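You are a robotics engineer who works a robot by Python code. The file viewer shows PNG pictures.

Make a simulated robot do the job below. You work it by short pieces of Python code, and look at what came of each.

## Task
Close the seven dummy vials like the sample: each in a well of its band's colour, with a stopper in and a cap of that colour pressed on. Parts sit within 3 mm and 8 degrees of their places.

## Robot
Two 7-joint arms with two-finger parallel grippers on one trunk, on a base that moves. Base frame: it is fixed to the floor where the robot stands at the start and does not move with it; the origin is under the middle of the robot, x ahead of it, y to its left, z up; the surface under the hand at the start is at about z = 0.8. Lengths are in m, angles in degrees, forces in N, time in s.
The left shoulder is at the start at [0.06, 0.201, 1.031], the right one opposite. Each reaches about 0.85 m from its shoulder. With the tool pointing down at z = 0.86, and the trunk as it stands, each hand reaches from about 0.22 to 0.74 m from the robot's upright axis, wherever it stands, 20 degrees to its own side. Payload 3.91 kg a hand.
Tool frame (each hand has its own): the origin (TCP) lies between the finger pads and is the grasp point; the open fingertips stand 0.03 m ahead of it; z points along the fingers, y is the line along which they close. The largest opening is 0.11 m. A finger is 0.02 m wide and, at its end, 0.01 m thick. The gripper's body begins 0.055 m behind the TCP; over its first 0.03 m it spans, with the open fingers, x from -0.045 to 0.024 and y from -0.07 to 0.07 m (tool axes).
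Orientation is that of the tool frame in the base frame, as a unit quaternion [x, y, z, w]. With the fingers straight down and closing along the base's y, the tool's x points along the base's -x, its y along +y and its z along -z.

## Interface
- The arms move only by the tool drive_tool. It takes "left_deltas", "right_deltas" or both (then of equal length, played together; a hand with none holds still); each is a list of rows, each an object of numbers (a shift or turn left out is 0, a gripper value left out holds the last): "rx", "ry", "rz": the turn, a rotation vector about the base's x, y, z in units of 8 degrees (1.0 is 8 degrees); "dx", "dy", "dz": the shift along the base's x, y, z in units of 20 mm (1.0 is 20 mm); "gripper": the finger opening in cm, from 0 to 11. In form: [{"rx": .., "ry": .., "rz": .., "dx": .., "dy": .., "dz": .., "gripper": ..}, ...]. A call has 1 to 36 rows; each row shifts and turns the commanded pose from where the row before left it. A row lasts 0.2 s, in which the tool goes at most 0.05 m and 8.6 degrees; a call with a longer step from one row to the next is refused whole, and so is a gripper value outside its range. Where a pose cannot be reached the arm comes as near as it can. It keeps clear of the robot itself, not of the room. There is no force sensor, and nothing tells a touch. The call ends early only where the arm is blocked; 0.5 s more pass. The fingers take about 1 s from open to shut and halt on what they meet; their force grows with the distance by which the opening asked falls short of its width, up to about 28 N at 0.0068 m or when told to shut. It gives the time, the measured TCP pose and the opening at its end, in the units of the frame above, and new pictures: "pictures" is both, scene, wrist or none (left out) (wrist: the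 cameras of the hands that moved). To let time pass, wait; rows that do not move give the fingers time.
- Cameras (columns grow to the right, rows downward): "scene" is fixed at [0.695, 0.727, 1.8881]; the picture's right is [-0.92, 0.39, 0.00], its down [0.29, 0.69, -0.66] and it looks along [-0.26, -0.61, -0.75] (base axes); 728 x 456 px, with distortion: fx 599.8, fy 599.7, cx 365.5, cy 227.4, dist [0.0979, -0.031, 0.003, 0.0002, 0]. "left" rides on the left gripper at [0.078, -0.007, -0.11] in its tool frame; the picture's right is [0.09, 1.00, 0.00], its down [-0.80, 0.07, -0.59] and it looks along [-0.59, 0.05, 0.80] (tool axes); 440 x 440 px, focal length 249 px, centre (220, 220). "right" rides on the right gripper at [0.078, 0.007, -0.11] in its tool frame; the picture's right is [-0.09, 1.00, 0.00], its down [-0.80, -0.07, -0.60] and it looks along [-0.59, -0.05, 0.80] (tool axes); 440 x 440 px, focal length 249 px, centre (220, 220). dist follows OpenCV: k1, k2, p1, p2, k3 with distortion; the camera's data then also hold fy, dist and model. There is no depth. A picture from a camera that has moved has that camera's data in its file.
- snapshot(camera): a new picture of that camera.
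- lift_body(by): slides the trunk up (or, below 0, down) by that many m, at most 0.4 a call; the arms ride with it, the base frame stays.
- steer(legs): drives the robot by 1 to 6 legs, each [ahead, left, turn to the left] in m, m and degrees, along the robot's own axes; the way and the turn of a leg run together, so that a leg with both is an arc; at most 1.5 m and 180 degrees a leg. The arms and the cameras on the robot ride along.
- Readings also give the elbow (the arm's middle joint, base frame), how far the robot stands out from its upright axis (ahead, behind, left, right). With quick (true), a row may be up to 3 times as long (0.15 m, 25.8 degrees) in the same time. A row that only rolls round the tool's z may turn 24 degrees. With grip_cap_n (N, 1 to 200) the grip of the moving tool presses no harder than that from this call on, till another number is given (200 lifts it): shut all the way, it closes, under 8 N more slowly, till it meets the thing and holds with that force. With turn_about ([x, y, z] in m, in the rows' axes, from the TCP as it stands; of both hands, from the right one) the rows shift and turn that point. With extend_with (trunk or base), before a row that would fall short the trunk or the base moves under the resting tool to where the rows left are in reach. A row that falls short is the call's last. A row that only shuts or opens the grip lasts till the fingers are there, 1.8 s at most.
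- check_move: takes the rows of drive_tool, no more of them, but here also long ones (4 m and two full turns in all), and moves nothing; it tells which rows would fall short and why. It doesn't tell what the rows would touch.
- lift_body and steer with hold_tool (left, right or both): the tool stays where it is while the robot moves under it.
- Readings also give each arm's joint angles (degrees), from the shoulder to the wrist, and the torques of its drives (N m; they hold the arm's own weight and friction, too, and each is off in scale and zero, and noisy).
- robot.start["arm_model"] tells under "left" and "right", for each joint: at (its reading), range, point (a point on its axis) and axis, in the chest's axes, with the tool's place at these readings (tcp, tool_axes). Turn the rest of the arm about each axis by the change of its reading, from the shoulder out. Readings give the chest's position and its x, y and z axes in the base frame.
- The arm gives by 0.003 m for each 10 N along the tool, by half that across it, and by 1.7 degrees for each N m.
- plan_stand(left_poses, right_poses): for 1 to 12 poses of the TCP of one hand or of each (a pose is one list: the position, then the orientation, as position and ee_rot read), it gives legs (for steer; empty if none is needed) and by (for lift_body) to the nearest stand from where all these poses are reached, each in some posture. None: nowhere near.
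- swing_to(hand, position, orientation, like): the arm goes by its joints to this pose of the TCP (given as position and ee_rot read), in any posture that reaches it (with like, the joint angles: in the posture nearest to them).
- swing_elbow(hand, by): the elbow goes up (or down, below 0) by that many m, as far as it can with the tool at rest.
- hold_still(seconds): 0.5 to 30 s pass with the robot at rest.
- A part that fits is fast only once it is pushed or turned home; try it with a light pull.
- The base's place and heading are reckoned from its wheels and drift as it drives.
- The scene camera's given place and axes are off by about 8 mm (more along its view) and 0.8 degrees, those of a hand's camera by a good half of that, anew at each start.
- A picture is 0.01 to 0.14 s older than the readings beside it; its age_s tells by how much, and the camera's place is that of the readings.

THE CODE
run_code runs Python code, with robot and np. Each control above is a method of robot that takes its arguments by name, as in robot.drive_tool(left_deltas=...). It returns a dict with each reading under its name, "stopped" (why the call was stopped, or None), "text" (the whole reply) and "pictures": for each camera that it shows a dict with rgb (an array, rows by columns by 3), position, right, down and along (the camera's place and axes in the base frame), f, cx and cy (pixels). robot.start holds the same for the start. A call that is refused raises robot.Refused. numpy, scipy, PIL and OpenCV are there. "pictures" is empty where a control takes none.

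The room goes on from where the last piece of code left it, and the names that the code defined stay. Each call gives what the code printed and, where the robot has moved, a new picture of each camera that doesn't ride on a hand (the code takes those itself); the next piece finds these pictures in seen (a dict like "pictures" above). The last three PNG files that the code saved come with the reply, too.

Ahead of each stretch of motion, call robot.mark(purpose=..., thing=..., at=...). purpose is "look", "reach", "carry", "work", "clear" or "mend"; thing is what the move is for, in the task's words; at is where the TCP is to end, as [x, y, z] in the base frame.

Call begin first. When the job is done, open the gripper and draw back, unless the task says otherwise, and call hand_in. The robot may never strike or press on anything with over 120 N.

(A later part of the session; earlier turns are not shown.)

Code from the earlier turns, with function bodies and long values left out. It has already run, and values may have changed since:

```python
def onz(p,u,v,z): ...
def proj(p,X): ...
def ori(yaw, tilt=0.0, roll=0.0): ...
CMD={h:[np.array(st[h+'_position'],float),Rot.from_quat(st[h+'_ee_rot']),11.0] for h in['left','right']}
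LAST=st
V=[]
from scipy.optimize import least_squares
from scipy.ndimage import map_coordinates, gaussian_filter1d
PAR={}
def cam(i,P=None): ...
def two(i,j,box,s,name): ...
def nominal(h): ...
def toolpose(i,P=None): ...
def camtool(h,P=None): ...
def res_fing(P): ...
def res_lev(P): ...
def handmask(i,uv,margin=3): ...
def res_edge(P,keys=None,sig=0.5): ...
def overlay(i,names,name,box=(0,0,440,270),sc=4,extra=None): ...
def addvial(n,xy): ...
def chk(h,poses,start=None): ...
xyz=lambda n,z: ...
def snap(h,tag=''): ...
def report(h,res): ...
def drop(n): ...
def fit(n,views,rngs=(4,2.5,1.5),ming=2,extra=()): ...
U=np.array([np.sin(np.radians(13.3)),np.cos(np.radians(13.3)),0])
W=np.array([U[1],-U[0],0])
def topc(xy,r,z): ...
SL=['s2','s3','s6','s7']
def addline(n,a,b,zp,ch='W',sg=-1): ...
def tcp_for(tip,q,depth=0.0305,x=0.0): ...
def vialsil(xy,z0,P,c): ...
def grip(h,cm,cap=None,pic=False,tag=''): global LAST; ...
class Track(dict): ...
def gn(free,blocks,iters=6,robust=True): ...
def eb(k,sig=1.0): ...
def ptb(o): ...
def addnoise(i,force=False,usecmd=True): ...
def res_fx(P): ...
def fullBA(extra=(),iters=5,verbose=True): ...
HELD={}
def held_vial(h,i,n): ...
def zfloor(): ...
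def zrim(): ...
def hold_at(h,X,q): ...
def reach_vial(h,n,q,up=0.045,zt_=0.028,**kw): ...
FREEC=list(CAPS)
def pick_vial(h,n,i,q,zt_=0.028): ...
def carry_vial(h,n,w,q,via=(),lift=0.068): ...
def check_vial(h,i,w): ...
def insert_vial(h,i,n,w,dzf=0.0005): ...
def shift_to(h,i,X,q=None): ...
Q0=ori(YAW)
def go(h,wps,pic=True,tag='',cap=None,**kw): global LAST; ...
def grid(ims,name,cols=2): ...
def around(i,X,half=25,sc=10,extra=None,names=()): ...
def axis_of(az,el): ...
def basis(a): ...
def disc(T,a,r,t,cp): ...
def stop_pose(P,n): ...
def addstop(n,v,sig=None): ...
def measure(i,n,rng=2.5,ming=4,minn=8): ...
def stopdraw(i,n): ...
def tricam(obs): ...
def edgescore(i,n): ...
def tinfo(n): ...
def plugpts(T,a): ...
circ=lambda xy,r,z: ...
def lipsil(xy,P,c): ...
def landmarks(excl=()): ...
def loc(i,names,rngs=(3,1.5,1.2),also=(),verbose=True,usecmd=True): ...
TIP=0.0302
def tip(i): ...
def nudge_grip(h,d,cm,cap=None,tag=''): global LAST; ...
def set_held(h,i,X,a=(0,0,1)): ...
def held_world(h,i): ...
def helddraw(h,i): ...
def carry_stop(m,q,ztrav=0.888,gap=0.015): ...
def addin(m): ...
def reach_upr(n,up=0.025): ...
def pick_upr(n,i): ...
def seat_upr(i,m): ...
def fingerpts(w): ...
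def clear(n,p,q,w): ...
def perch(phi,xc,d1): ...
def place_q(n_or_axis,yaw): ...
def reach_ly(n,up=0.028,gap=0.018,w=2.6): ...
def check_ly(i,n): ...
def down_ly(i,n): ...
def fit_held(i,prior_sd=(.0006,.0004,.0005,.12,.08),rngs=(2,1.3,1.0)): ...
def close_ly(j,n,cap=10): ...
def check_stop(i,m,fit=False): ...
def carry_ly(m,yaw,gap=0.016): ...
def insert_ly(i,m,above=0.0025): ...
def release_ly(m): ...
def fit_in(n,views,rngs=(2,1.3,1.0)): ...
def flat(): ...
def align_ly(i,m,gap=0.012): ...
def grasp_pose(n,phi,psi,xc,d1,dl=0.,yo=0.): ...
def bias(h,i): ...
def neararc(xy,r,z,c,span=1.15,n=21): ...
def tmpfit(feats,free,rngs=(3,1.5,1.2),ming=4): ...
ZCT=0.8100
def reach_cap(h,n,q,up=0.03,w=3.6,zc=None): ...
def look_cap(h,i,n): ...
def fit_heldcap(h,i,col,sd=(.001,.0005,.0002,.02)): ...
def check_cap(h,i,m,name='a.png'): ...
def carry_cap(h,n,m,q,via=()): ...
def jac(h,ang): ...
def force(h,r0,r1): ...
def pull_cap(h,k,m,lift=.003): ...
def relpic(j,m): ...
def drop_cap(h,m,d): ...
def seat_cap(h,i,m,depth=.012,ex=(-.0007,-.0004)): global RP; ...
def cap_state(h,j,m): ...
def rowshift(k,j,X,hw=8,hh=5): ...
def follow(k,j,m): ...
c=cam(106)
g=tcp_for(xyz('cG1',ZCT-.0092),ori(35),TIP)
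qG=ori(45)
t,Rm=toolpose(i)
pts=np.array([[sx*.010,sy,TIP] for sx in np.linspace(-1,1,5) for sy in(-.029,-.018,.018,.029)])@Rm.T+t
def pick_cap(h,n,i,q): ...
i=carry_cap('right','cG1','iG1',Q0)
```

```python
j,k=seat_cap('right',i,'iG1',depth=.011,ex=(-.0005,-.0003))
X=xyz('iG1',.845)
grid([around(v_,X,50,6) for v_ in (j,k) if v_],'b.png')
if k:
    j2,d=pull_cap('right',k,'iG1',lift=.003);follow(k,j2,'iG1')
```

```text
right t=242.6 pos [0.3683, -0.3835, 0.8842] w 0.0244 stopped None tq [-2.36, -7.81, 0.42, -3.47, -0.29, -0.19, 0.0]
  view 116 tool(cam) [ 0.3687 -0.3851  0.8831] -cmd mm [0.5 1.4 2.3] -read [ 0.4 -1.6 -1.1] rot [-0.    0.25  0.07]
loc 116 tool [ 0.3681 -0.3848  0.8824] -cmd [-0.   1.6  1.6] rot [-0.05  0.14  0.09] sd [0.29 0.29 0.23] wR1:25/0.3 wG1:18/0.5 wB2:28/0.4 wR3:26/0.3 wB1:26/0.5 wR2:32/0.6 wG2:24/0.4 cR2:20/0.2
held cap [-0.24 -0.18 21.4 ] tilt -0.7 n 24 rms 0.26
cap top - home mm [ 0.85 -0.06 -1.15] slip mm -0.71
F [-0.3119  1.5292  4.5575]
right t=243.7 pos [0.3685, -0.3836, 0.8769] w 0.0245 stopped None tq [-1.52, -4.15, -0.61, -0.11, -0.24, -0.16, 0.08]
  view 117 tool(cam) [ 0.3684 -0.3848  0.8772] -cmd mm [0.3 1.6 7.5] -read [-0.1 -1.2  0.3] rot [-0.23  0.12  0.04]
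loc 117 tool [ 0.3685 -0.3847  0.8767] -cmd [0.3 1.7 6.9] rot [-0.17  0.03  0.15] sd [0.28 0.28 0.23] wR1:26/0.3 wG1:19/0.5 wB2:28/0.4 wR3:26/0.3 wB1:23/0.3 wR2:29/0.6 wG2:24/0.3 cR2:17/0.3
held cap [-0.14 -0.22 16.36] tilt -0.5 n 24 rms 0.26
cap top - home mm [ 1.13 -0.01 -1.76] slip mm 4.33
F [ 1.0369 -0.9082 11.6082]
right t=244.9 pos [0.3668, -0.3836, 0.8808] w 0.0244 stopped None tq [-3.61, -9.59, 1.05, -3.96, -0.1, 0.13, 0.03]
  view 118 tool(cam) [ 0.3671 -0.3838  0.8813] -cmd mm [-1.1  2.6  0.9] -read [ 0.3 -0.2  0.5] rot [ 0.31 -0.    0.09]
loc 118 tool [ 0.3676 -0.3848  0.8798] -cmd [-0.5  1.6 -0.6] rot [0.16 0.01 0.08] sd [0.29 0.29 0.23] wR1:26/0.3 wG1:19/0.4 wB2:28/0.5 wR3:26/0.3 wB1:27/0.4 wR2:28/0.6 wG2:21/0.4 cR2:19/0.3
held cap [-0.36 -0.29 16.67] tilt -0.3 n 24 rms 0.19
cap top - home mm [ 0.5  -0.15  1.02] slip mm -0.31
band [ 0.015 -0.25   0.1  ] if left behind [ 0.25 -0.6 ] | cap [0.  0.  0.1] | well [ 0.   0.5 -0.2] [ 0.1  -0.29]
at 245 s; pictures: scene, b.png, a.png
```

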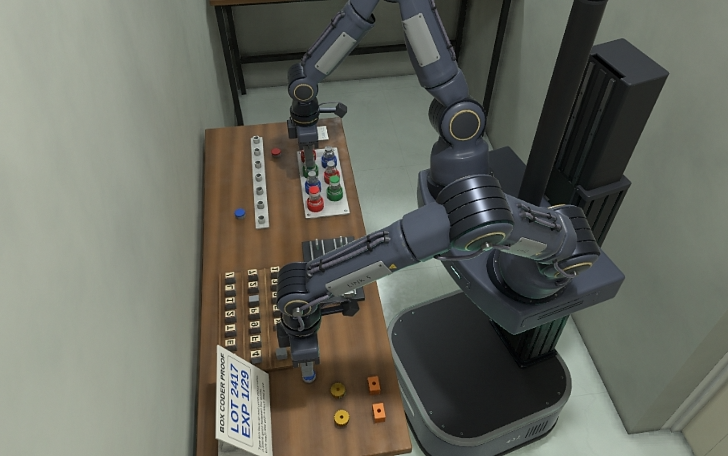

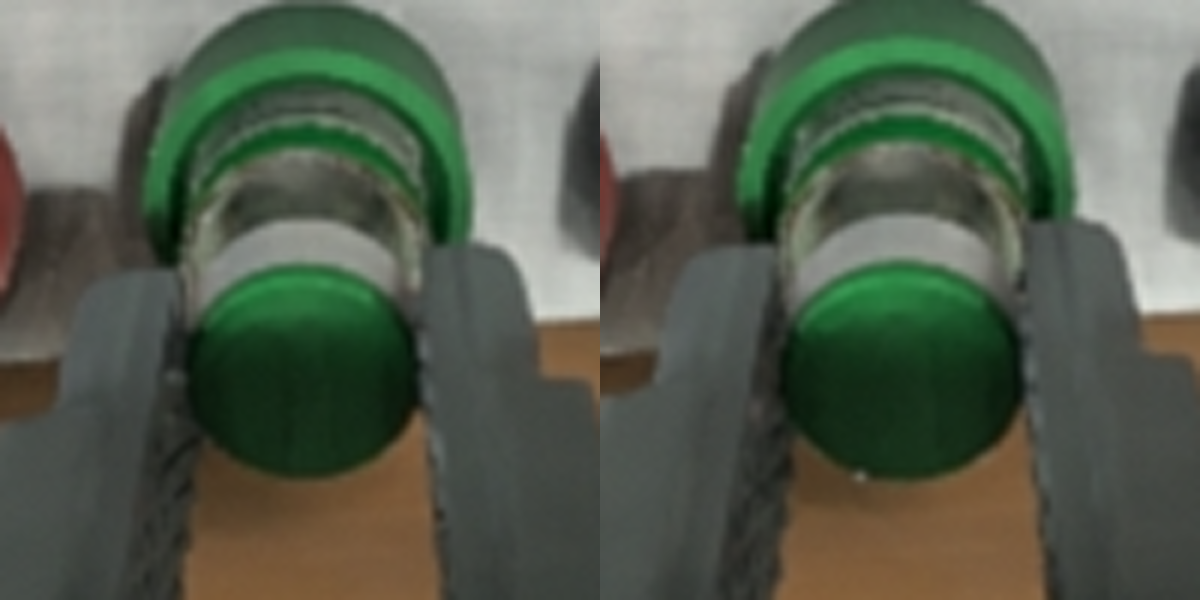

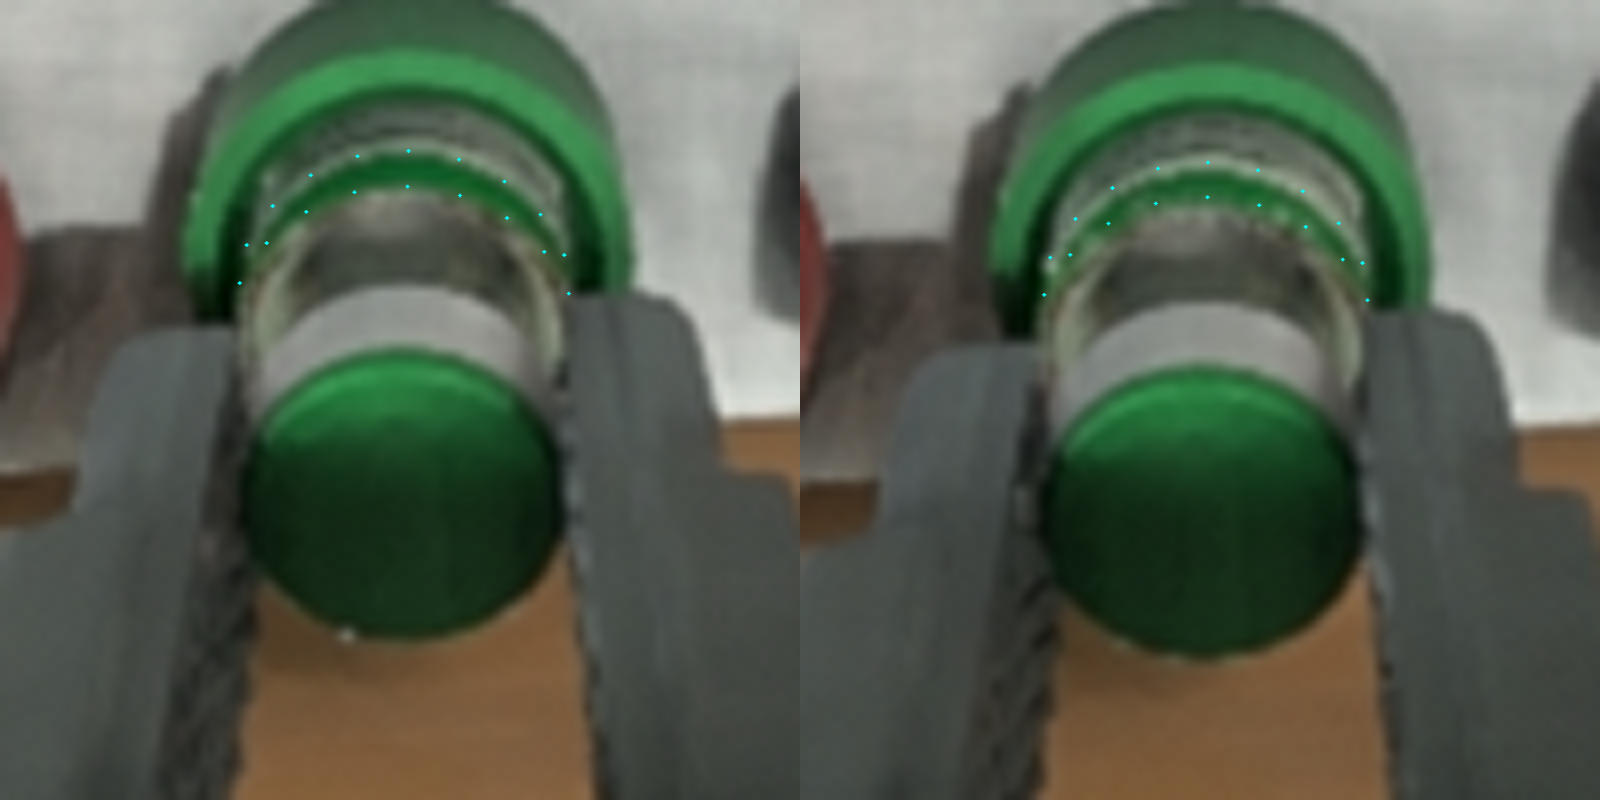

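```python
j3=drop_cap('right','iG1',d)
i=reach_cap('right','cR2',Q0,up=0.030)
```

```text
right t=245.6 pos [0.3669, -0.3832, 0.8772] w 0.0244 stopped None tq [-3.14, -9.17, 1.0, -4.04, -0.07, -0.02, 0.01]
right t=246.4 pos [0.367, -0.3834, 0.8776] w 0.0364 stopped None tq [-3.37, -9.51, 0.91, -3.74, -0.12, 0.08, 0.04]
  view 119 tool(cam) [ 0.3674 -0.3851  0.8784] -cmd mm [-0.5  1.3  1. ] -read [ 0.4 -1.7  0.8] rot [0.3  0.   0.07]
loc 119 tool [ 0.3672 -0.3847  0.8775] -cmd [-0.7  1.7  0.1] rot [0.17 0.02 0.07] sd [0.29 0.29 0.23] wR1:23/0.2 wG1:24/0.4 wB2:28/0.4 wR3:26/0.3 wB1:25/0.4 wR2:27/0.5 wG2:20/0.3 cR2:12/0.2
right t=249.2 pos [0.4243, -0.4962, 0.8497] w 0.0364 stopped None tq [-4.57, -14.13, 0.39, -4.32, -0.13, 0.05, 0.05]
  view 120 tool(cam) [ 0.4256 -0.4982  0.8508] -cmd mm [-2.2 -0.3 -1.2] -read [ 1.3 -2.   1.1] rot [0.28 0.02 0.04]
loc 120 tool [ 0.4256 -0.4984  0.851 ] -cmd [-2.3 -0.5 -1. ] rot [ 0.13  0.04 -0.02] sd [0.24 0.28 0.2 ] wR1:15/0.5 wG1:11/0.4 s2:36/0.3 smp:8/0.3
cR2 [ 0.4266 -0.4966] sd [0.0001 0.0001] n [36] rms 0.15
moved mm [-0.0463 -0.2103] tip - cap top [-1.0425 -1.6398 10.8341]
at 249 s; pictures: scene, b.png, c.png
```

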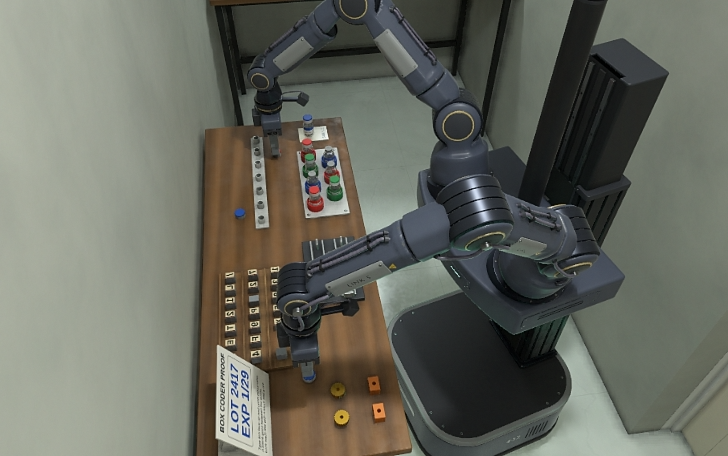

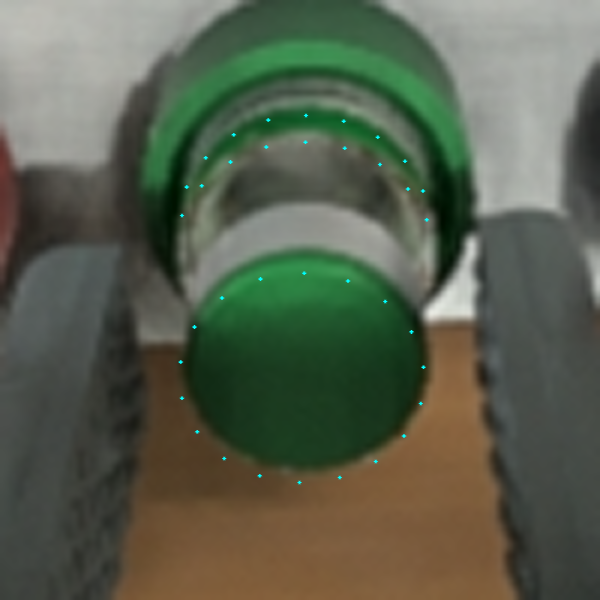

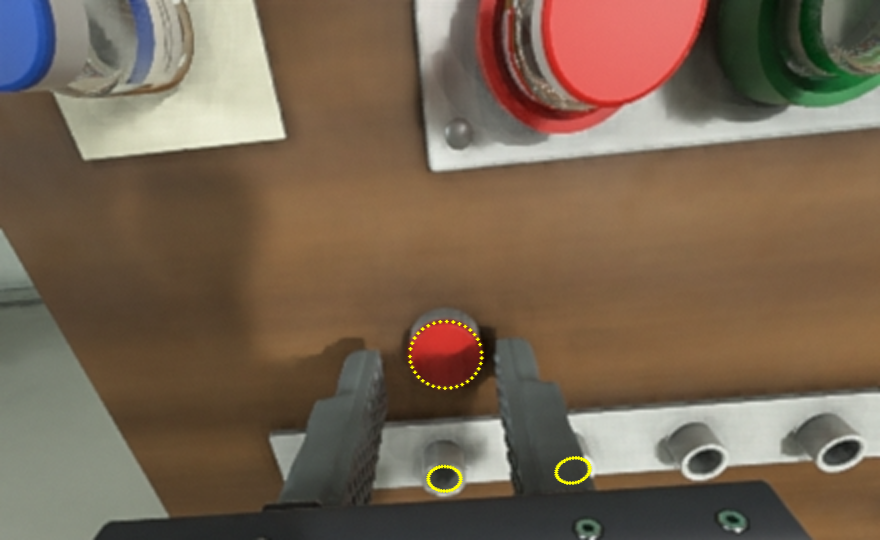

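```python
def pick_cap(h,n,i,q,dz=0.):
    g=tcp_for(xyz(n,ZCT-0.0088+dz),q,TIP)
    go(h,[(g+bias(h,i),q)],v=.05,pic=False)
    k=grip(h,0,cap=200,pic=True,tag='held '+n);FREEC.remove(n);loc(k,landmarks())
    assert .020<LAST[h+'_width']<.0262
    set_held(h,k,xyz(n,ZCT));HELD[h][1]=0;HELD[h]=fit_heldcap(h,k,n[1]);return k
k=pick_cap('right','cR2',i,Q0,dz=.001)
i=carry_cap('right','cR2','iR2',Q0)
```

```text
right t=250.4 pos [0.429, -0.4961, 0.8311] w 0.0364 stopped None tq [-4.53, -14.19, 0.49, -3.92, -0.12, 0.0, 0.06]
right t=251.4 pos [0.4289, -0.4963, 0.8311] w 0.0239 stopped None tq [-4.47, -14.17, 0.41, -4.27, -0.12, 0.06, 0.03]
  view 121 tool(cam) [ 0.4279 -0.4954  0.8307] -cmd mm [-0.7  1.2 -0.7] -read [-1.   0.9 -0.4] rot [0.36 0.07 0.07]
loc 121 tool [ 0.4287 -0.4971  0.831 ] -cmd [ 0.1 -0.4 -0.4] rot [0.14 0.01 0.03] sd [0.28 0.29 0.76] wR1:14/0.4
held [ 0.0021 -0.0001  0.021 ] [ 0.0007  0.0024 -1.    ]
held cap [ 1.96  0.06 21.01] tilt 0.2 n 24 rms 0.22
right t=254.4 pos [0.3265, -0.343, 0.8971] w 0.0239 stopped None tq [-2.55, -6.34, 1.07, -3.32, -0.2, 0.0, 0.09]
  view 122 tool(cam) [ 0.3249 -0.3437  0.8944] -cmd mm [-2.2  1.2 -1. ] -read [-1.6 -0.7 -2.7] rot [0.22 0.02 0.05]
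loc 122 tool [ 0.3259 -0.3436  0.8962] -cmd [-1.2  1.3  0.8] rot [ 0.1  -0.01  0.06] sd [0.34 0.36 0.36] wR1:22/0.4 wR3:17/0.4 wB1:25/0.2 wR2:26/0.5 wG2:24/0.4
held cap [ 2.05 -0.11 21.04] tilt -0.0 n 22 rms 0.22
cap top - home mm [ 0.01   -0.1044 13.1016] refit [-0.1141 -0.2478 13.0681]
at 254 s; pictures: scene, a.png
```

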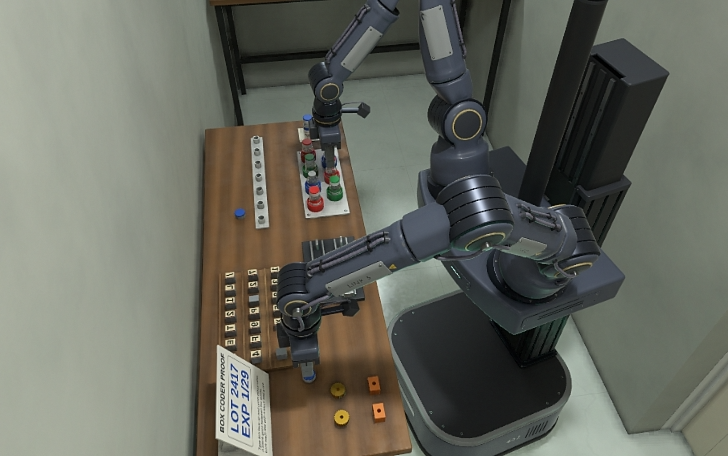

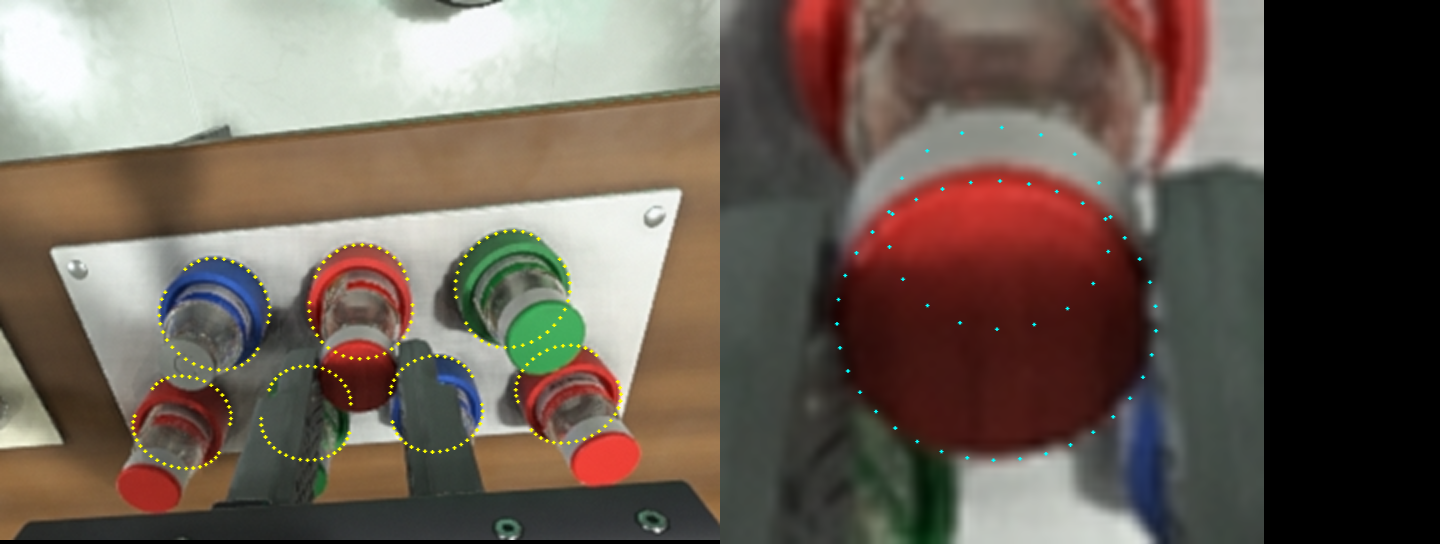

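```python
j,k=seat_cap('right',i,'iR2',depth=.011,ex=(-.0005,-.0002))
X=xyz('iR2',.845)
grid([around(v_,X,50,6) for v_ in (j,k) if v_],'b.png')
if k:
    j2,d=pull_cap('right',k,'iR2',lift=.004);follow(k,j2,'iR2')
```

```text
right t=255.8 pos [0.3263, -0.342, 0.8828] w 0.0239 stopped None tq [-2.61, -5.29, 0.59, -1.99, -0.02, 0.09, 0.07]
  view 123 tool(cam) [ 0.3258 -0.3418  0.884 ] -cmd mm [-0.8  3.2  2.9] -read [-0.5  0.2  1.2] rot [ 0.07 -0.03 -0.06]
loc 123 tool [ 0.3257 -0.3428  0.8829] -cmd [-0.9  2.1  1.8] rot [ 0.05 -0.03 -0.02] sd [0.32 0.35 0.34] wR1:18/0.3 wR3:17/0.4 wB1:26/0.2 wR2:19/0.3 wG2:26/0.5
held cap [ 2.05 -0.03 20.93] tilt 0.3 n 24 rms 0.20
cap top - home mm [-0.31  0.53 -0.1 ] slip mm 0.08
F [ 0.7433 -1.0735  3.6777]
right t=257.2 pos [0.3282, -0.3411, 0.8774] w 0.0242 stopped None tq [-0.95, -2.5, 0.24, -0.04, 0.15, -0.31, 0.08]
  view 124 tool(cam) [ 0.3257 -0.3424  0.8768] -cmd mm [-0.9  2.6  6.6] -read [-2.5 -1.3 -0.6] rot [-0.03 -0.04  0.03]
loc 124 tool [ 0.3267 -0.3428  0.8769] -cmd [0.1 2.2 6.8] rot [-0.05 -0.09  0.08] sd [0.31 0.34 0.32] wR1:19/0.4 wR3:16/0.4 wB1:26/0.2 wR2:20/0.4 wG2:25/0.4
held cap [ 2.   -0.07 16.18] tilt -0.1 n 26 rms 0.36
cap top - home mm [ 0.74  0.52 -1.34] slip mm 4.83
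F [-1.0424  0.1309 12.3084]
right t=258.2 pos [0.3251, -0.3421, 0.8817] w 0.024 stopped None tq [-2.4, -7.45, 1.1, -3.04, -0.04, 0.1, -0.02]
  view 125 tool(cam) [ 0.3253 -0.3438  0.8806] -cmd mm [-1.3  1.1 -0.6] -read [ 0.2 -1.7 -1.1] rot [ 0.22 -0.08  0.  ]
loc 125 tool [ 0.3255 -0.3436  0.8806] -cmd [-1.   1.4 -0.6] rot [ 0.1  -0.04  0.02] sd [0.32 0.34 0.33] wR1:19/0.4 wR3:16/0.4 wB1:25/0.2 wR2:21/0.3 wG2:26/0.5
held cap [ 2.   -0.15 15.9 ] tilt -0.2 n 24 rms 0.39
cap top - home mm [-0.43 -0.35  2.59] slip mm 0.28
band [0.014 0.    0.1  ] if left behind [ 1.62 -0.8 ] | cap [0.001 0.    0.1  ] | well [ 0.001  1.25  -0.4  ] [ 1.48 -0.43]
at 258 s; pictures: scene, b.png, a.png
```

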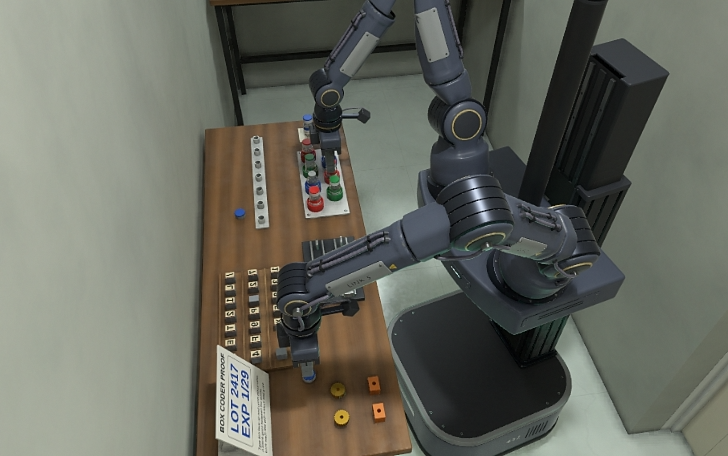

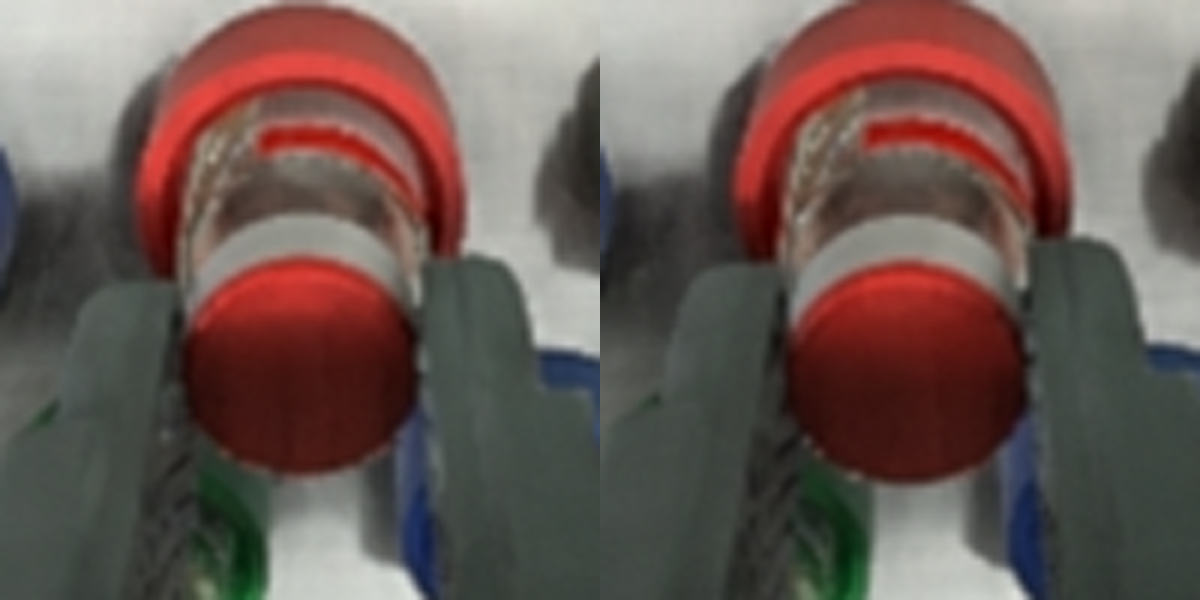

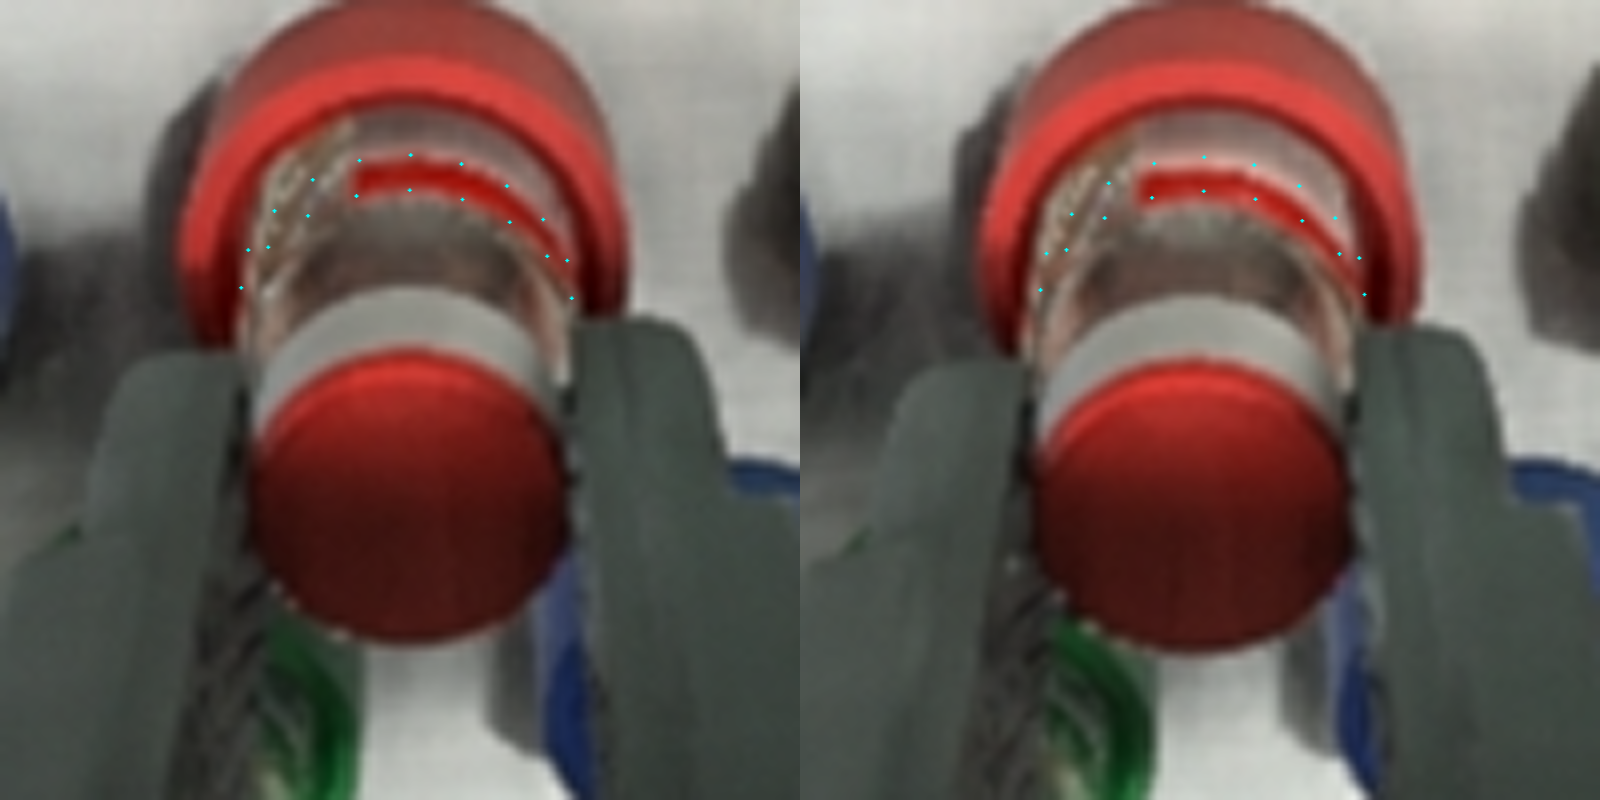

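```python
j3=drop_cap('right','iR2',d*np.array([0,0,1]))
i=reach_cap('right','cB1',Q0,up=0.032)
```

```text
right t=258.9 pos [0.3248, -0.342, 0.8775] w 0.024 stopped None tq [-3.14, -7.77, 0.83, -2.9, -0.19, 0.1, 0.07]
right t=259.7 pos [0.3252, -0.3423, 0.8771] w 0.0361 stopped None tq [-2.6, -7.49, 1.02, -3.13, -0.1, 0.06, 0.02]
  view 126 tool(cam) [ 0.3245 -0.3434  0.876 ] -cmd mm [-2.1  1.5 -0.6] -read [-0.7 -1.1 -1.1] rot [ 0.18  0.03 -0.02]
loc 126 tool [ 0.3255 -0.3432  0.8766] -cmd [-1.1  1.8  0. ] rot [ 0.11 -0.01  0.02] sd [0.32 0.35 0.35] wB2:10/0.5 wR3:15/0.3 wB1:24/0.2 wR2:21/0.3 wG2:24/0.6
right t=263.1 pos [0.5767, -0.3119, 0.8521] w 0.0361 stopped None tq [-6.36, -15.76, 1.02, -4.65, -0.14, -0.02, 0.07]
  view 127 tool(cam) [ 0.5766 -0.3117  0.851 ] -cmd mm [ 0.4  2.6 -1. ] -read [-0.1  0.2 -1.1] rot [0.25 0.13 0.14]
loc 127 tool [ 0.5769 -0.3128  0.8515] -cmd [ 0.7  1.5 -0.5] rot [0.11 0.04 0.1 ] sd [0.27 0.28 0.44] s6:36/0.5 s7:35/0.4
cB1 [ 0.575  -0.3129] sd [0.0001 0.0001] n [36] rms 0.14
moved mm [-0.0263  0.0267] tip - cap top [ 1.8674  0.1625 11.336 ]
at 263 s; pictures: scene, b.png, c.png
```

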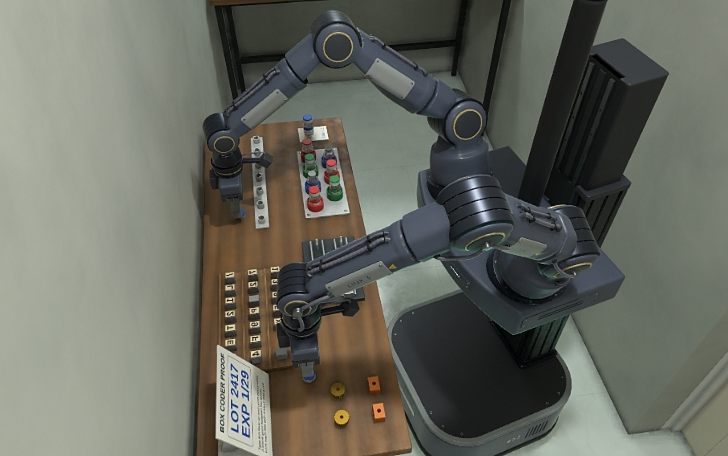

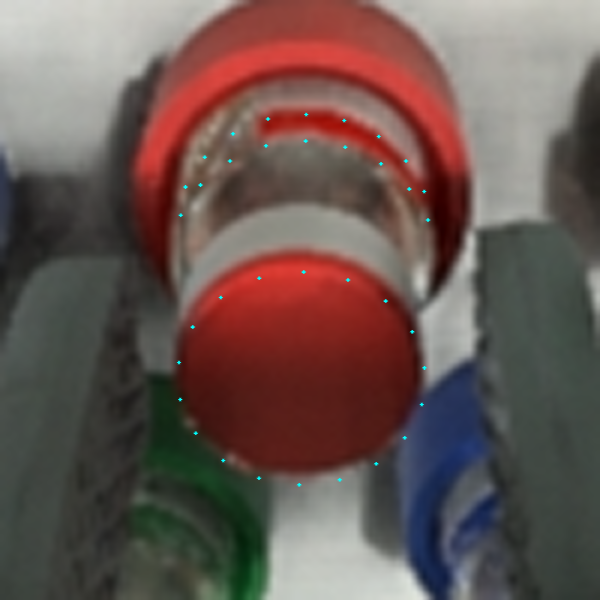

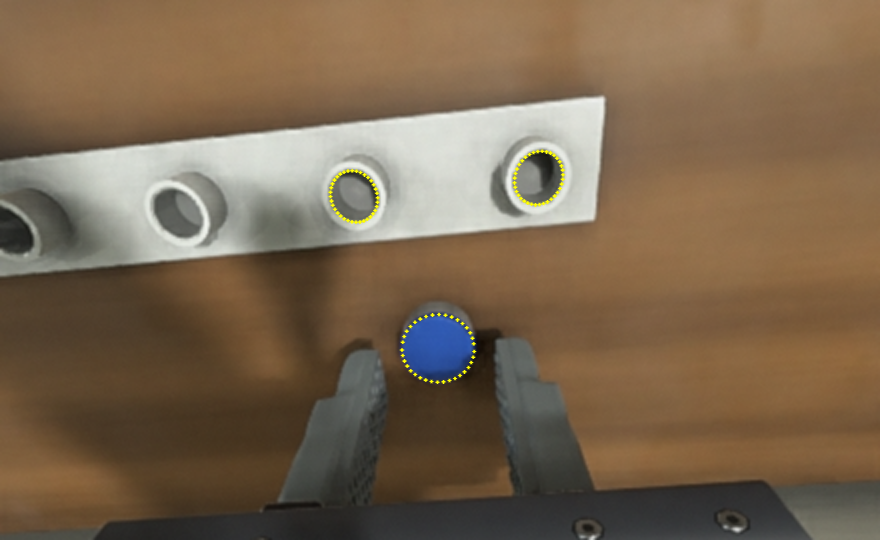

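```python
k=pick_cap('right','cB1',i,Q0,dz=.001)
i=carry_cap('right','cB1','iB1',Q0)
```

```text
right t=264.2 pos [0.5732, -0.3127, 0.8325] w 0.0361 stopped None tq [-6.85, -15.17, 0.83, -4.45, -0.13, -0.02, 0.07]
right t=265.2 pos [0.5731, -0.3125, 0.8324] w 0.0239 stopped None tq [-6.44, -15.7, 1.01, -4.81, -0.11, 0.08, 0.03]
  view 128 tool(cam) [ 0.5727 -0.312   0.8326] -cmd mm [-2.1  2.4  1.2] -read [-0.4  0.5  0.2] rot [ 0.24  0.09 -0.09]
loc 128 tool [ 0.5742 -0.3128  0.8315] -cmd [-0.6  1.6  0.1] rot [0.11 0.02 0.01] sd [0.25 0.25 0.37] s6:35/0.8 s7:35/0.4
held [-0.0008  0.0001  0.0215] [ 0.0008  0.0018 -1.    ]
held cap [-0.66  0.15 21.54] tilt -0.1 n 24 rms 0.20
right t=268.9 pos [0.3094, -0.4014, 0.8976] w 0.0239 stopped None tq [-1.92, -7.43, 0.78, -3.51, -0.03, 0.0, -0.02]
  view 129 tool(cam) [ 0.3092 -0.4019  0.8956] -cmd mm [-0.5  0.4 -0.4] -read [-0.2 -0.5 -2. ] rot [0.22 0.1  0.12]
loc 129 tool [ 0.3094 -0.4021  0.8961] -cmd [-0.3  0.1  0.2] rot [0.12 0.05 0.08] sd [0.31 0.34 0.25] wB2:20/0.3 wR3:22/0.5 wB1:25/0.4 wR2:26/0.3 wG2:22/0.4 smp:36/0.2
held cap [-0.53  0.12 21.81] tilt -0.5 n 24 rms 0.32
cap top - home mm [ 0.8922 -1.2266 12.4672] refit [ 0.7515 -1.2276 12.2065]
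at 269 s; pictures: scene, a.png
```

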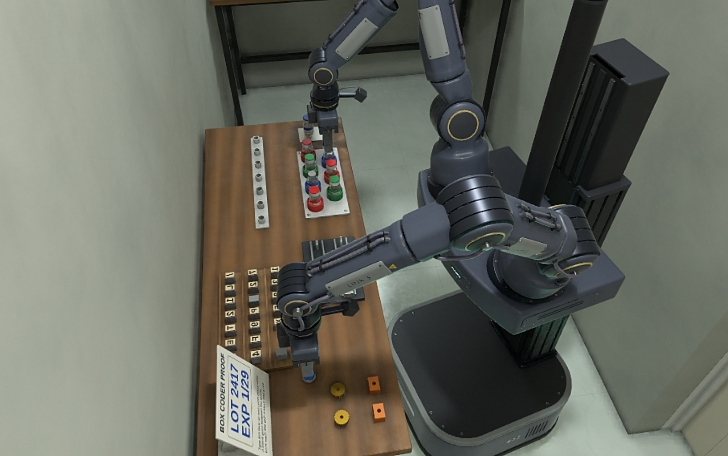

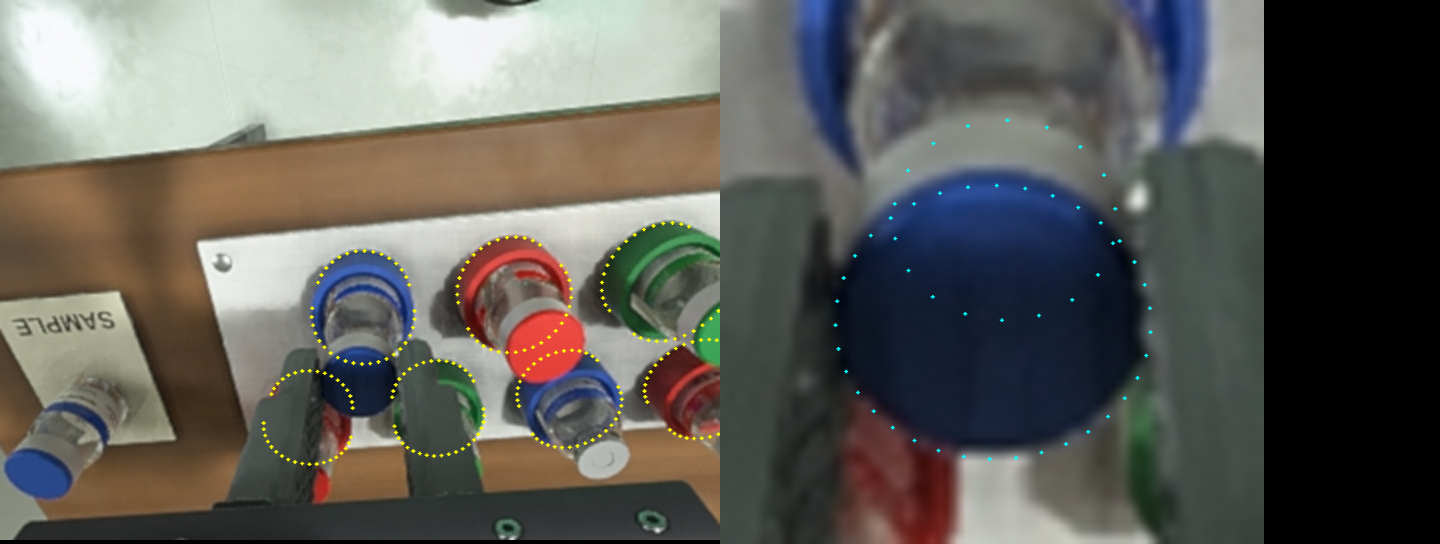

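```python
j,k=seat_cap('right',i,'iB1',depth=.011,ex=(-.0005,-.0004))
X=xyz('iB1',.845)
grid([around(v_,X,50,6) for v_ in (j,k) if v_],'b.png')
if k:
    j2,d=pull_cap('right',k,'iB1',lift=.004);follow(k,j2,'iB1')
```

```text
right t=270.5 pos [0.3096, -0.3995, 0.8847] w 0.0239 stopped None tq [-2.58, -5.43, 0.83, -2.76, 0.05, -0.35, 0.03]
  view 130 tool(cam) [ 0.3097 -0.4017  0.8836] -cmd mm [ 1.2 -0.   2. ] -read [ 0.1 -2.2 -1.1] rot [0.16 0.3  0.08]
loc 130 tool [ 0.3087 -0.4006  0.8841] -cmd [0.3 1.1 2.4] rot [0.13 0.14 0.05] sd [0.29 0.33 0.24] wR1:8/0.4 wB2:19/0.3 wR3:23/0.4 wB1:17/0.3 wR2:25/0.4 wG2:23/0.5 smp:25/0.2
held cap [-0.74  0.09 22.24] tilt -0.2 n 24 rms 0.35
cap top - home mm [ 0.31  0.18 -0.26] slip mm -0.69
F [-2.2859 -0.8819  6.9649]
right t=271.7 pos [0.3082, -0.3995, 0.8781] w 0.0242 stopped None tq [-0.75, -3.33, -0.45, 0.25, -0.27, 0.06, -0.02]
  view 131 tool(cam) [ 0.31   -0.4011  0.8766] -cmd mm [1.5 0.6 6. ] -read [ 1.8 -1.6 -1.5] rot [-0.07 -0.32 -0.08]
loc 131 tool [ 0.3091 -0.401   0.8772] -cmd [0.6 0.7 6.6] rot [-0.06 -0.23 -0.04] sd [0.29 0.33 0.25] wB2:17/0.4 wR3:21/0.4 wB1:15/0.2 wR2:26/0.3 wG2:24/0.5 smp:20/0.3
held cap [-0.61 -0.16 15.96] tilt 0.3 n 24 rms 0.40
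cap top - home mm [ 0.58 -0.46 -0.82] slip mm 5.58
F [3.5069 0.5538 8.0995]
right t=272.7 pos [0.3079, -0.4, 0.8827] w 0.0242 stopped None tq [-2.68, -7.83, 1.02, -3.49, -0.12, 0.13, 0.05]
  view 132 tool(cam) [ 0.3078 -0.3997  0.881 ] -cmd mm [-0.6  2.1  0. ] -read [-0.1  0.3 -1.7] rot [ 0.11  0.04 -0.01]
loc 132 tool [ 0.3081 -0.4007  0.8808] -cmd [-0.4  1.  -0.2] rot [ 0.06  0.04 -0.02] sd [0.29 0.33 0.24] wB2:17/0.4 wR3:22/0.4 wB1:15/0.2 wR2:26/0.3 wG2:24/0.5 smp:22/0.3
held cap [-0.52 -0.28 15.63] tilt 0.6 n 24 rms 0.38
cap top - home mm [-0.59 -0.29  3.02] slip mm 0.33
band [ 0.028 -0.25   0.1  ] if left behind [ 0.15 -0.31] | cap [0.001 0.    0.1  ] | well [0.  0.  0.1] [0.14 0.08]
at 273 s; pictures: scene, b.png, a.png
```

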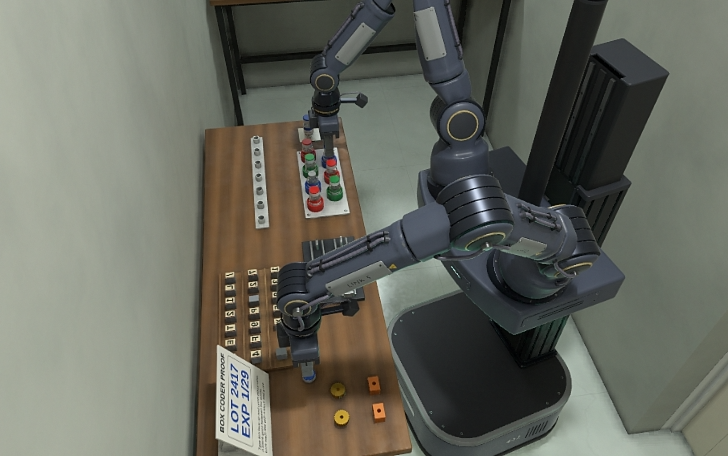

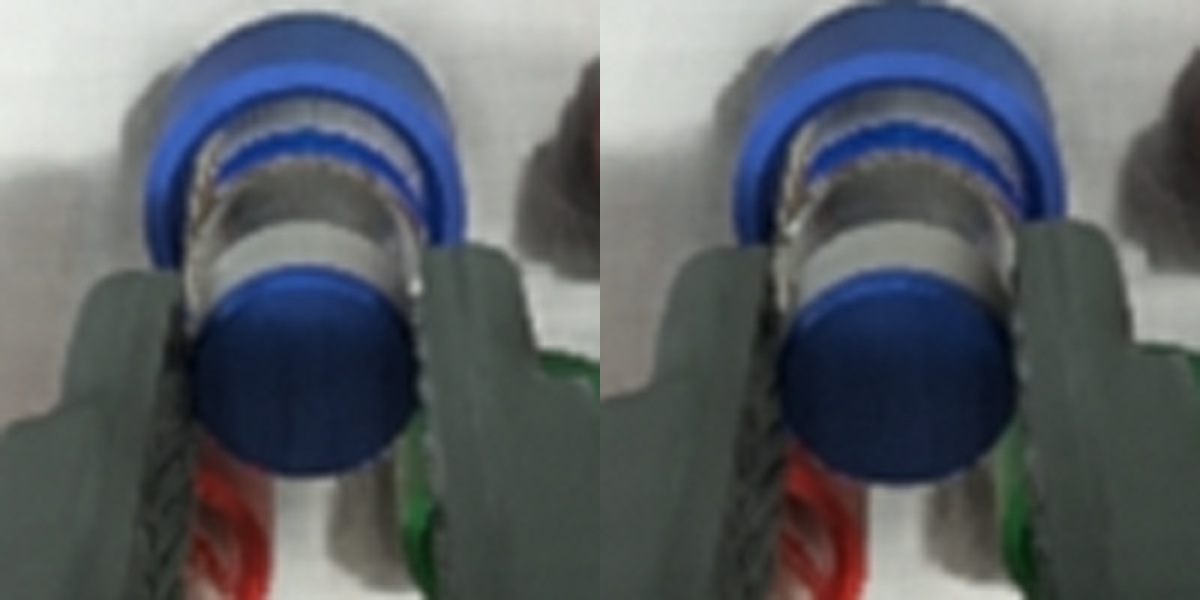

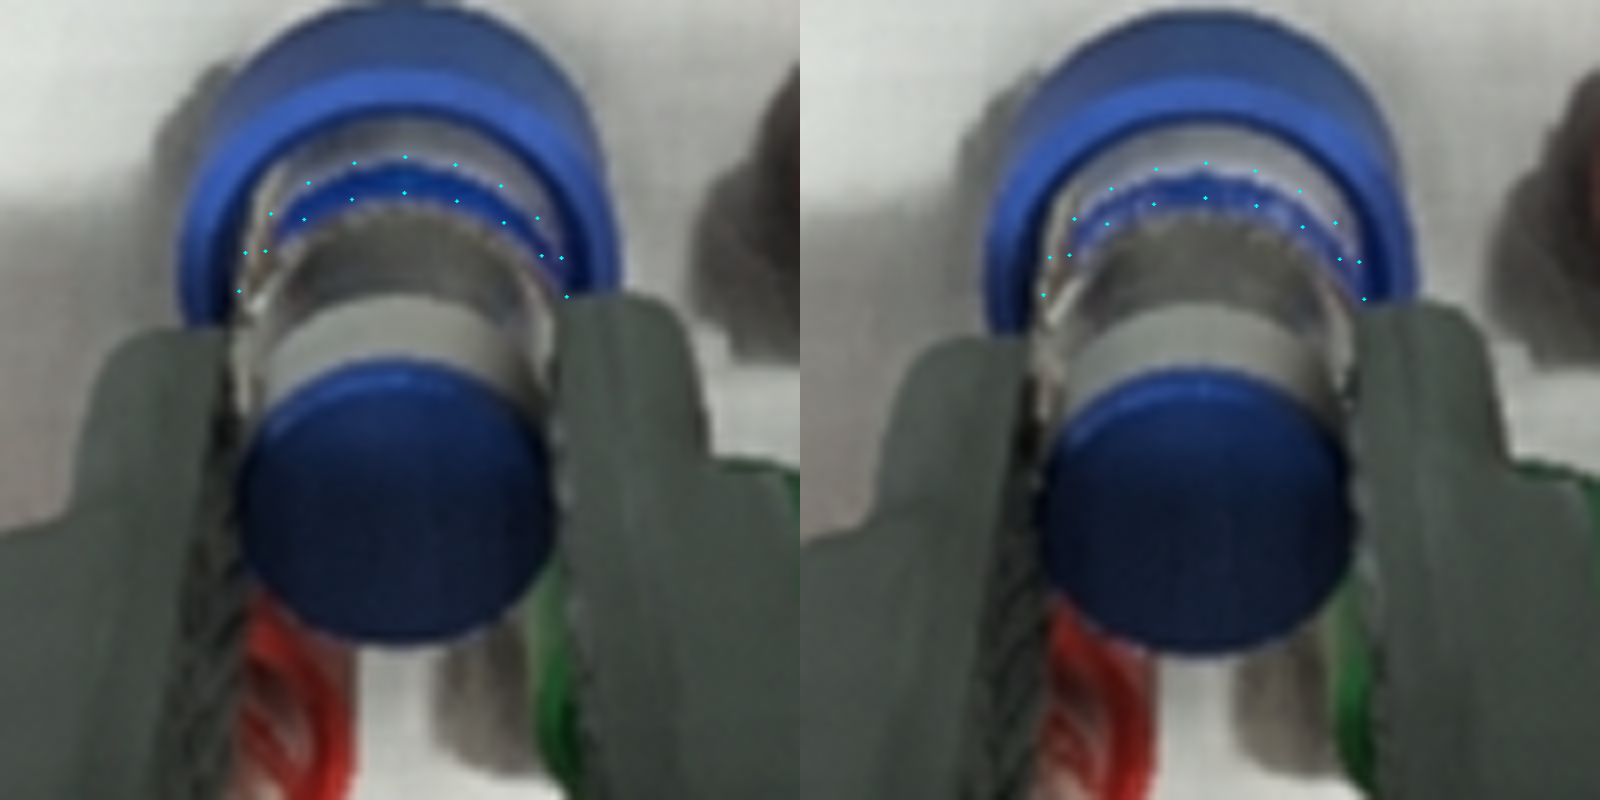

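```python
from scipy.ndimage import gaussian_filter
def bandedges(v_,m,cidx):
    # upper & lower edge of the colour band along image columns, sub-pixel
    I=V[v_]['p']['rgb'].astype(float);o=[a for a in range(3) if a!=cidx]
    C=I[...,cidx]-I[...,o].mean(-1)
    return C
def simfit(k,j,mask_pts):
    A=gaussian_filter(V[k]['p']['rgb'].astype(float),(.6,.6,0));B=gaussian_filter(V[j]['p']['rgb'].astype(float),(.6,.6,0))
    u=mask_pts;c0=u.mean(0)
    def smp(I,u): return np.stack([map_coordinates(I[...,c],[u[:,1]-.5,u[:,0]-.5],order=1) for c in range(3)],-1)
    a=smp(A,u)
    def r(x): return (smp(B,c0+(u-c0)*(1+x[2])+x[:2])*x[3]+x[4]-a).ravel()
    s=least_squares(r,[0,0,0,1,0],loss='soft_l1',f_scale=8,x_scale=[1,1,.03,.1,10],diff_step=None);return np.round(s.x[:3]*[1,1,100],2)
def vialtest(k,j,m):
    c=cam(k);xy_=PAR[m]
    Pv=np.concatenate([neararc(xy_,r_,z_,c,span=1.35,n=61)[0] for r_,z_ in [(.0151,z) for z in np.arange(.826,.842,.001)]+[(.014,.843),(.013,.844)]])
    Pw=np.concatenate([neararc(PAR['w'+m[1:]],r_,.8185,c,span=1.5,n=61)[0] for r_ in np.arange(.0175,.024,.001)])
    out=[]
    for P_ in (Pv,Pw):
        u=proj(c,P_);u2=proj(cam(j),P_);c0=u.mean(0)
        out.append((simfit(k,j,u),np.round(np.r_[(u2-u).mean(0),100*(np.sqrt(((u2-u2.mean(0))**2).sum()/((u-c0)**2).sum())-1)],2)))
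    print(m,'vial seen',out[0][0],'static would be',out[0][1],'| well seen',out[1][0],'pred',out[1][1])
for a_ in [(96,97,'iR1'),(103,104,'iR3'),(110,111,'iG2'),(117,118,'iG1'),(124,125,'iR2'),(131,132,'iB1'),(130,131,'iB1')]: vialtest(*a_)
```

```text
iR1 vial seen [-0.72  0.51 -4.58] static would be [-1.21 -4.01 -3.34] | well seen [-1.05 -3.23 -2.88] pred [-1.2  -3.28 -2.96]
iR3 vial seen [-0.2  -0.21 -3.6 ] static would be [-0.28 -3.16 -2.56] | well seen [-0.2  -2.57 -2.43] pred [-0.29 -2.56 -2.27]
iG2 vial seen [ 0.23  0.16 -0.85] static would be [ 0.62 -0.79 -1.23] | well seen [ 0.94 -0.41 -0.49] pred [ 0.57 -0.55 -1.1 ]
iG1 vial seen [-0.22  0.18 -0.18] static would be [ 0.28 -0.73 -1.78] | well seen [ 0.14 -0.25 -1.36] pred [ 0.11 -0.41 -1.64]
iR2 vial seen [-0.03  0.13 -1.8 ] static would be [ 1.63 -0.95 -2.06] | well seen [ 1.36 -0.64 -2.01] pred [ 1.46 -0.58 -1.89]
iB1 vial seen [-0.03  0.12 -0.36] static would be [ 0.15 -0.47 -2.12] | well seen [ 0.   -0.15 -2.48] pred [ 0.13 -0.07 -1.94]
iB1 vial seen [0.1  3.16 3.42] static would be [0.31 3.12 3.64] | well seen [0.25 2.11 3.73] pred [0.31 2.34 3.22]
at 273 s; pictures: none, as the robot has not moved
```

```python
j3=drop_cap('right','iB1',d*np.array([0,0,1]))
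p=CMD['right'][0];home=np.array([.42,-.58,.96])
robot.mark(purpose='clear',thing='capped vials',at=list(home))
ir=go('right',[(p+[0,0,.06],),(home,Q0,5.)],v=[.1,.2],blend=.025,tag='right clear')
print(CMD['left'][0],CMD['left'][1].as_quat(),CMD['left'][2],PAR['cB2'])
for yaw in (-14,-30,-45,-60,-75):
    q=ori(yaw);print(yaw,chk('left',[(CMD['left'][0]+[0,0,.04],CMD['left'][1]),(np.r_[PAR['iB2'][:2],.92],q),(np.r_[PAR['iB2'][:2],.868],q)])[:300])
print([ (i_,V[i_].get('tag')) for i_ in range(len(V)) if V[i_].get('h',V[i_].get('cam'))=='left'], V[129].keys())
```

```text
right t=273.5 pos [0.3095, -0.3994, 0.8776] w 0.0242 stopped None tq [-2.15, -7.65, 0.72, -2.94, -0.15, -0.01, 0.06]
right t=274.3 pos [0.308, -0.3992, 0.8766] w 0.0358 stopped None tq [-2.32, -7.72, 0.84, -3.32, -0.08, 0.06, 0.0]
  view 133 tool(cam) [ 0.3083 -0.4002  0.8769] -cmd mm [-0.2  1.5  1. ] -read [ 0.3 -1.   0.3] rot [ 0.21  0.16 -0.04]
loc 133 tool [ 0.3079 -0.4007  0.8769] -cmd [-0.5  1.   0.9] rot [0.06 0.1  0.02] sd [0.29 0.32 0.25] wR1:8/0.4 wG1:11/0.6 wB2:18/0.5 wR3:22/0.5 wB1:18/0.2 wR2:24/0.2 wG2:22/0.5 smp:18/0.3
right t=277.0 pos [0.4194, -0.5796, 0.9601] w 0.0498 stopped None tq [-3.82, -13.82, 0.26, -5.74, -0.07, 0.15, 0.02]
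  view 134 tool(cam) [ 0.4193 -0.5801  0.9604] -cmd mm [-0.7 -0.1  0.4] -read [-0.1 -0.5  0.3] rot [ 0.23  0.03 -0.04]
[0.5624 0.1631 0.885 ] [0.1219 0.9925 0.     0.    ] 3.8 [0.5619 0.1627]
-14 every row is in reach
-30 every row is in reach
-45 every row is in reach
-60 every row is in reach
-75 every row is in reach
[(1, 'start'), (29, 'way'), (30, 'hover vB1'), (31, 'held vB1'), (32, 'hover wB1'), (33, 'in wB1'), (34, 'released wB1'), (35, 'hover vB2'), (36, 'held vB2'), (37, 'hover wB2'), (38, 'in wB2'), (39, 'released wB2'), (40, 'hover vG2'), (41, 'held vG2'), (42, 'hover wG2'), (43, 'in wG2'), (44, 'released wG2'), (45, 'hover cB2')] dict_keys(['h', 'p', 't', 'q', 'w', 'tag', 'cmd', 'C', 'ch'])
at 277 s; pictures: scene, b.png
```

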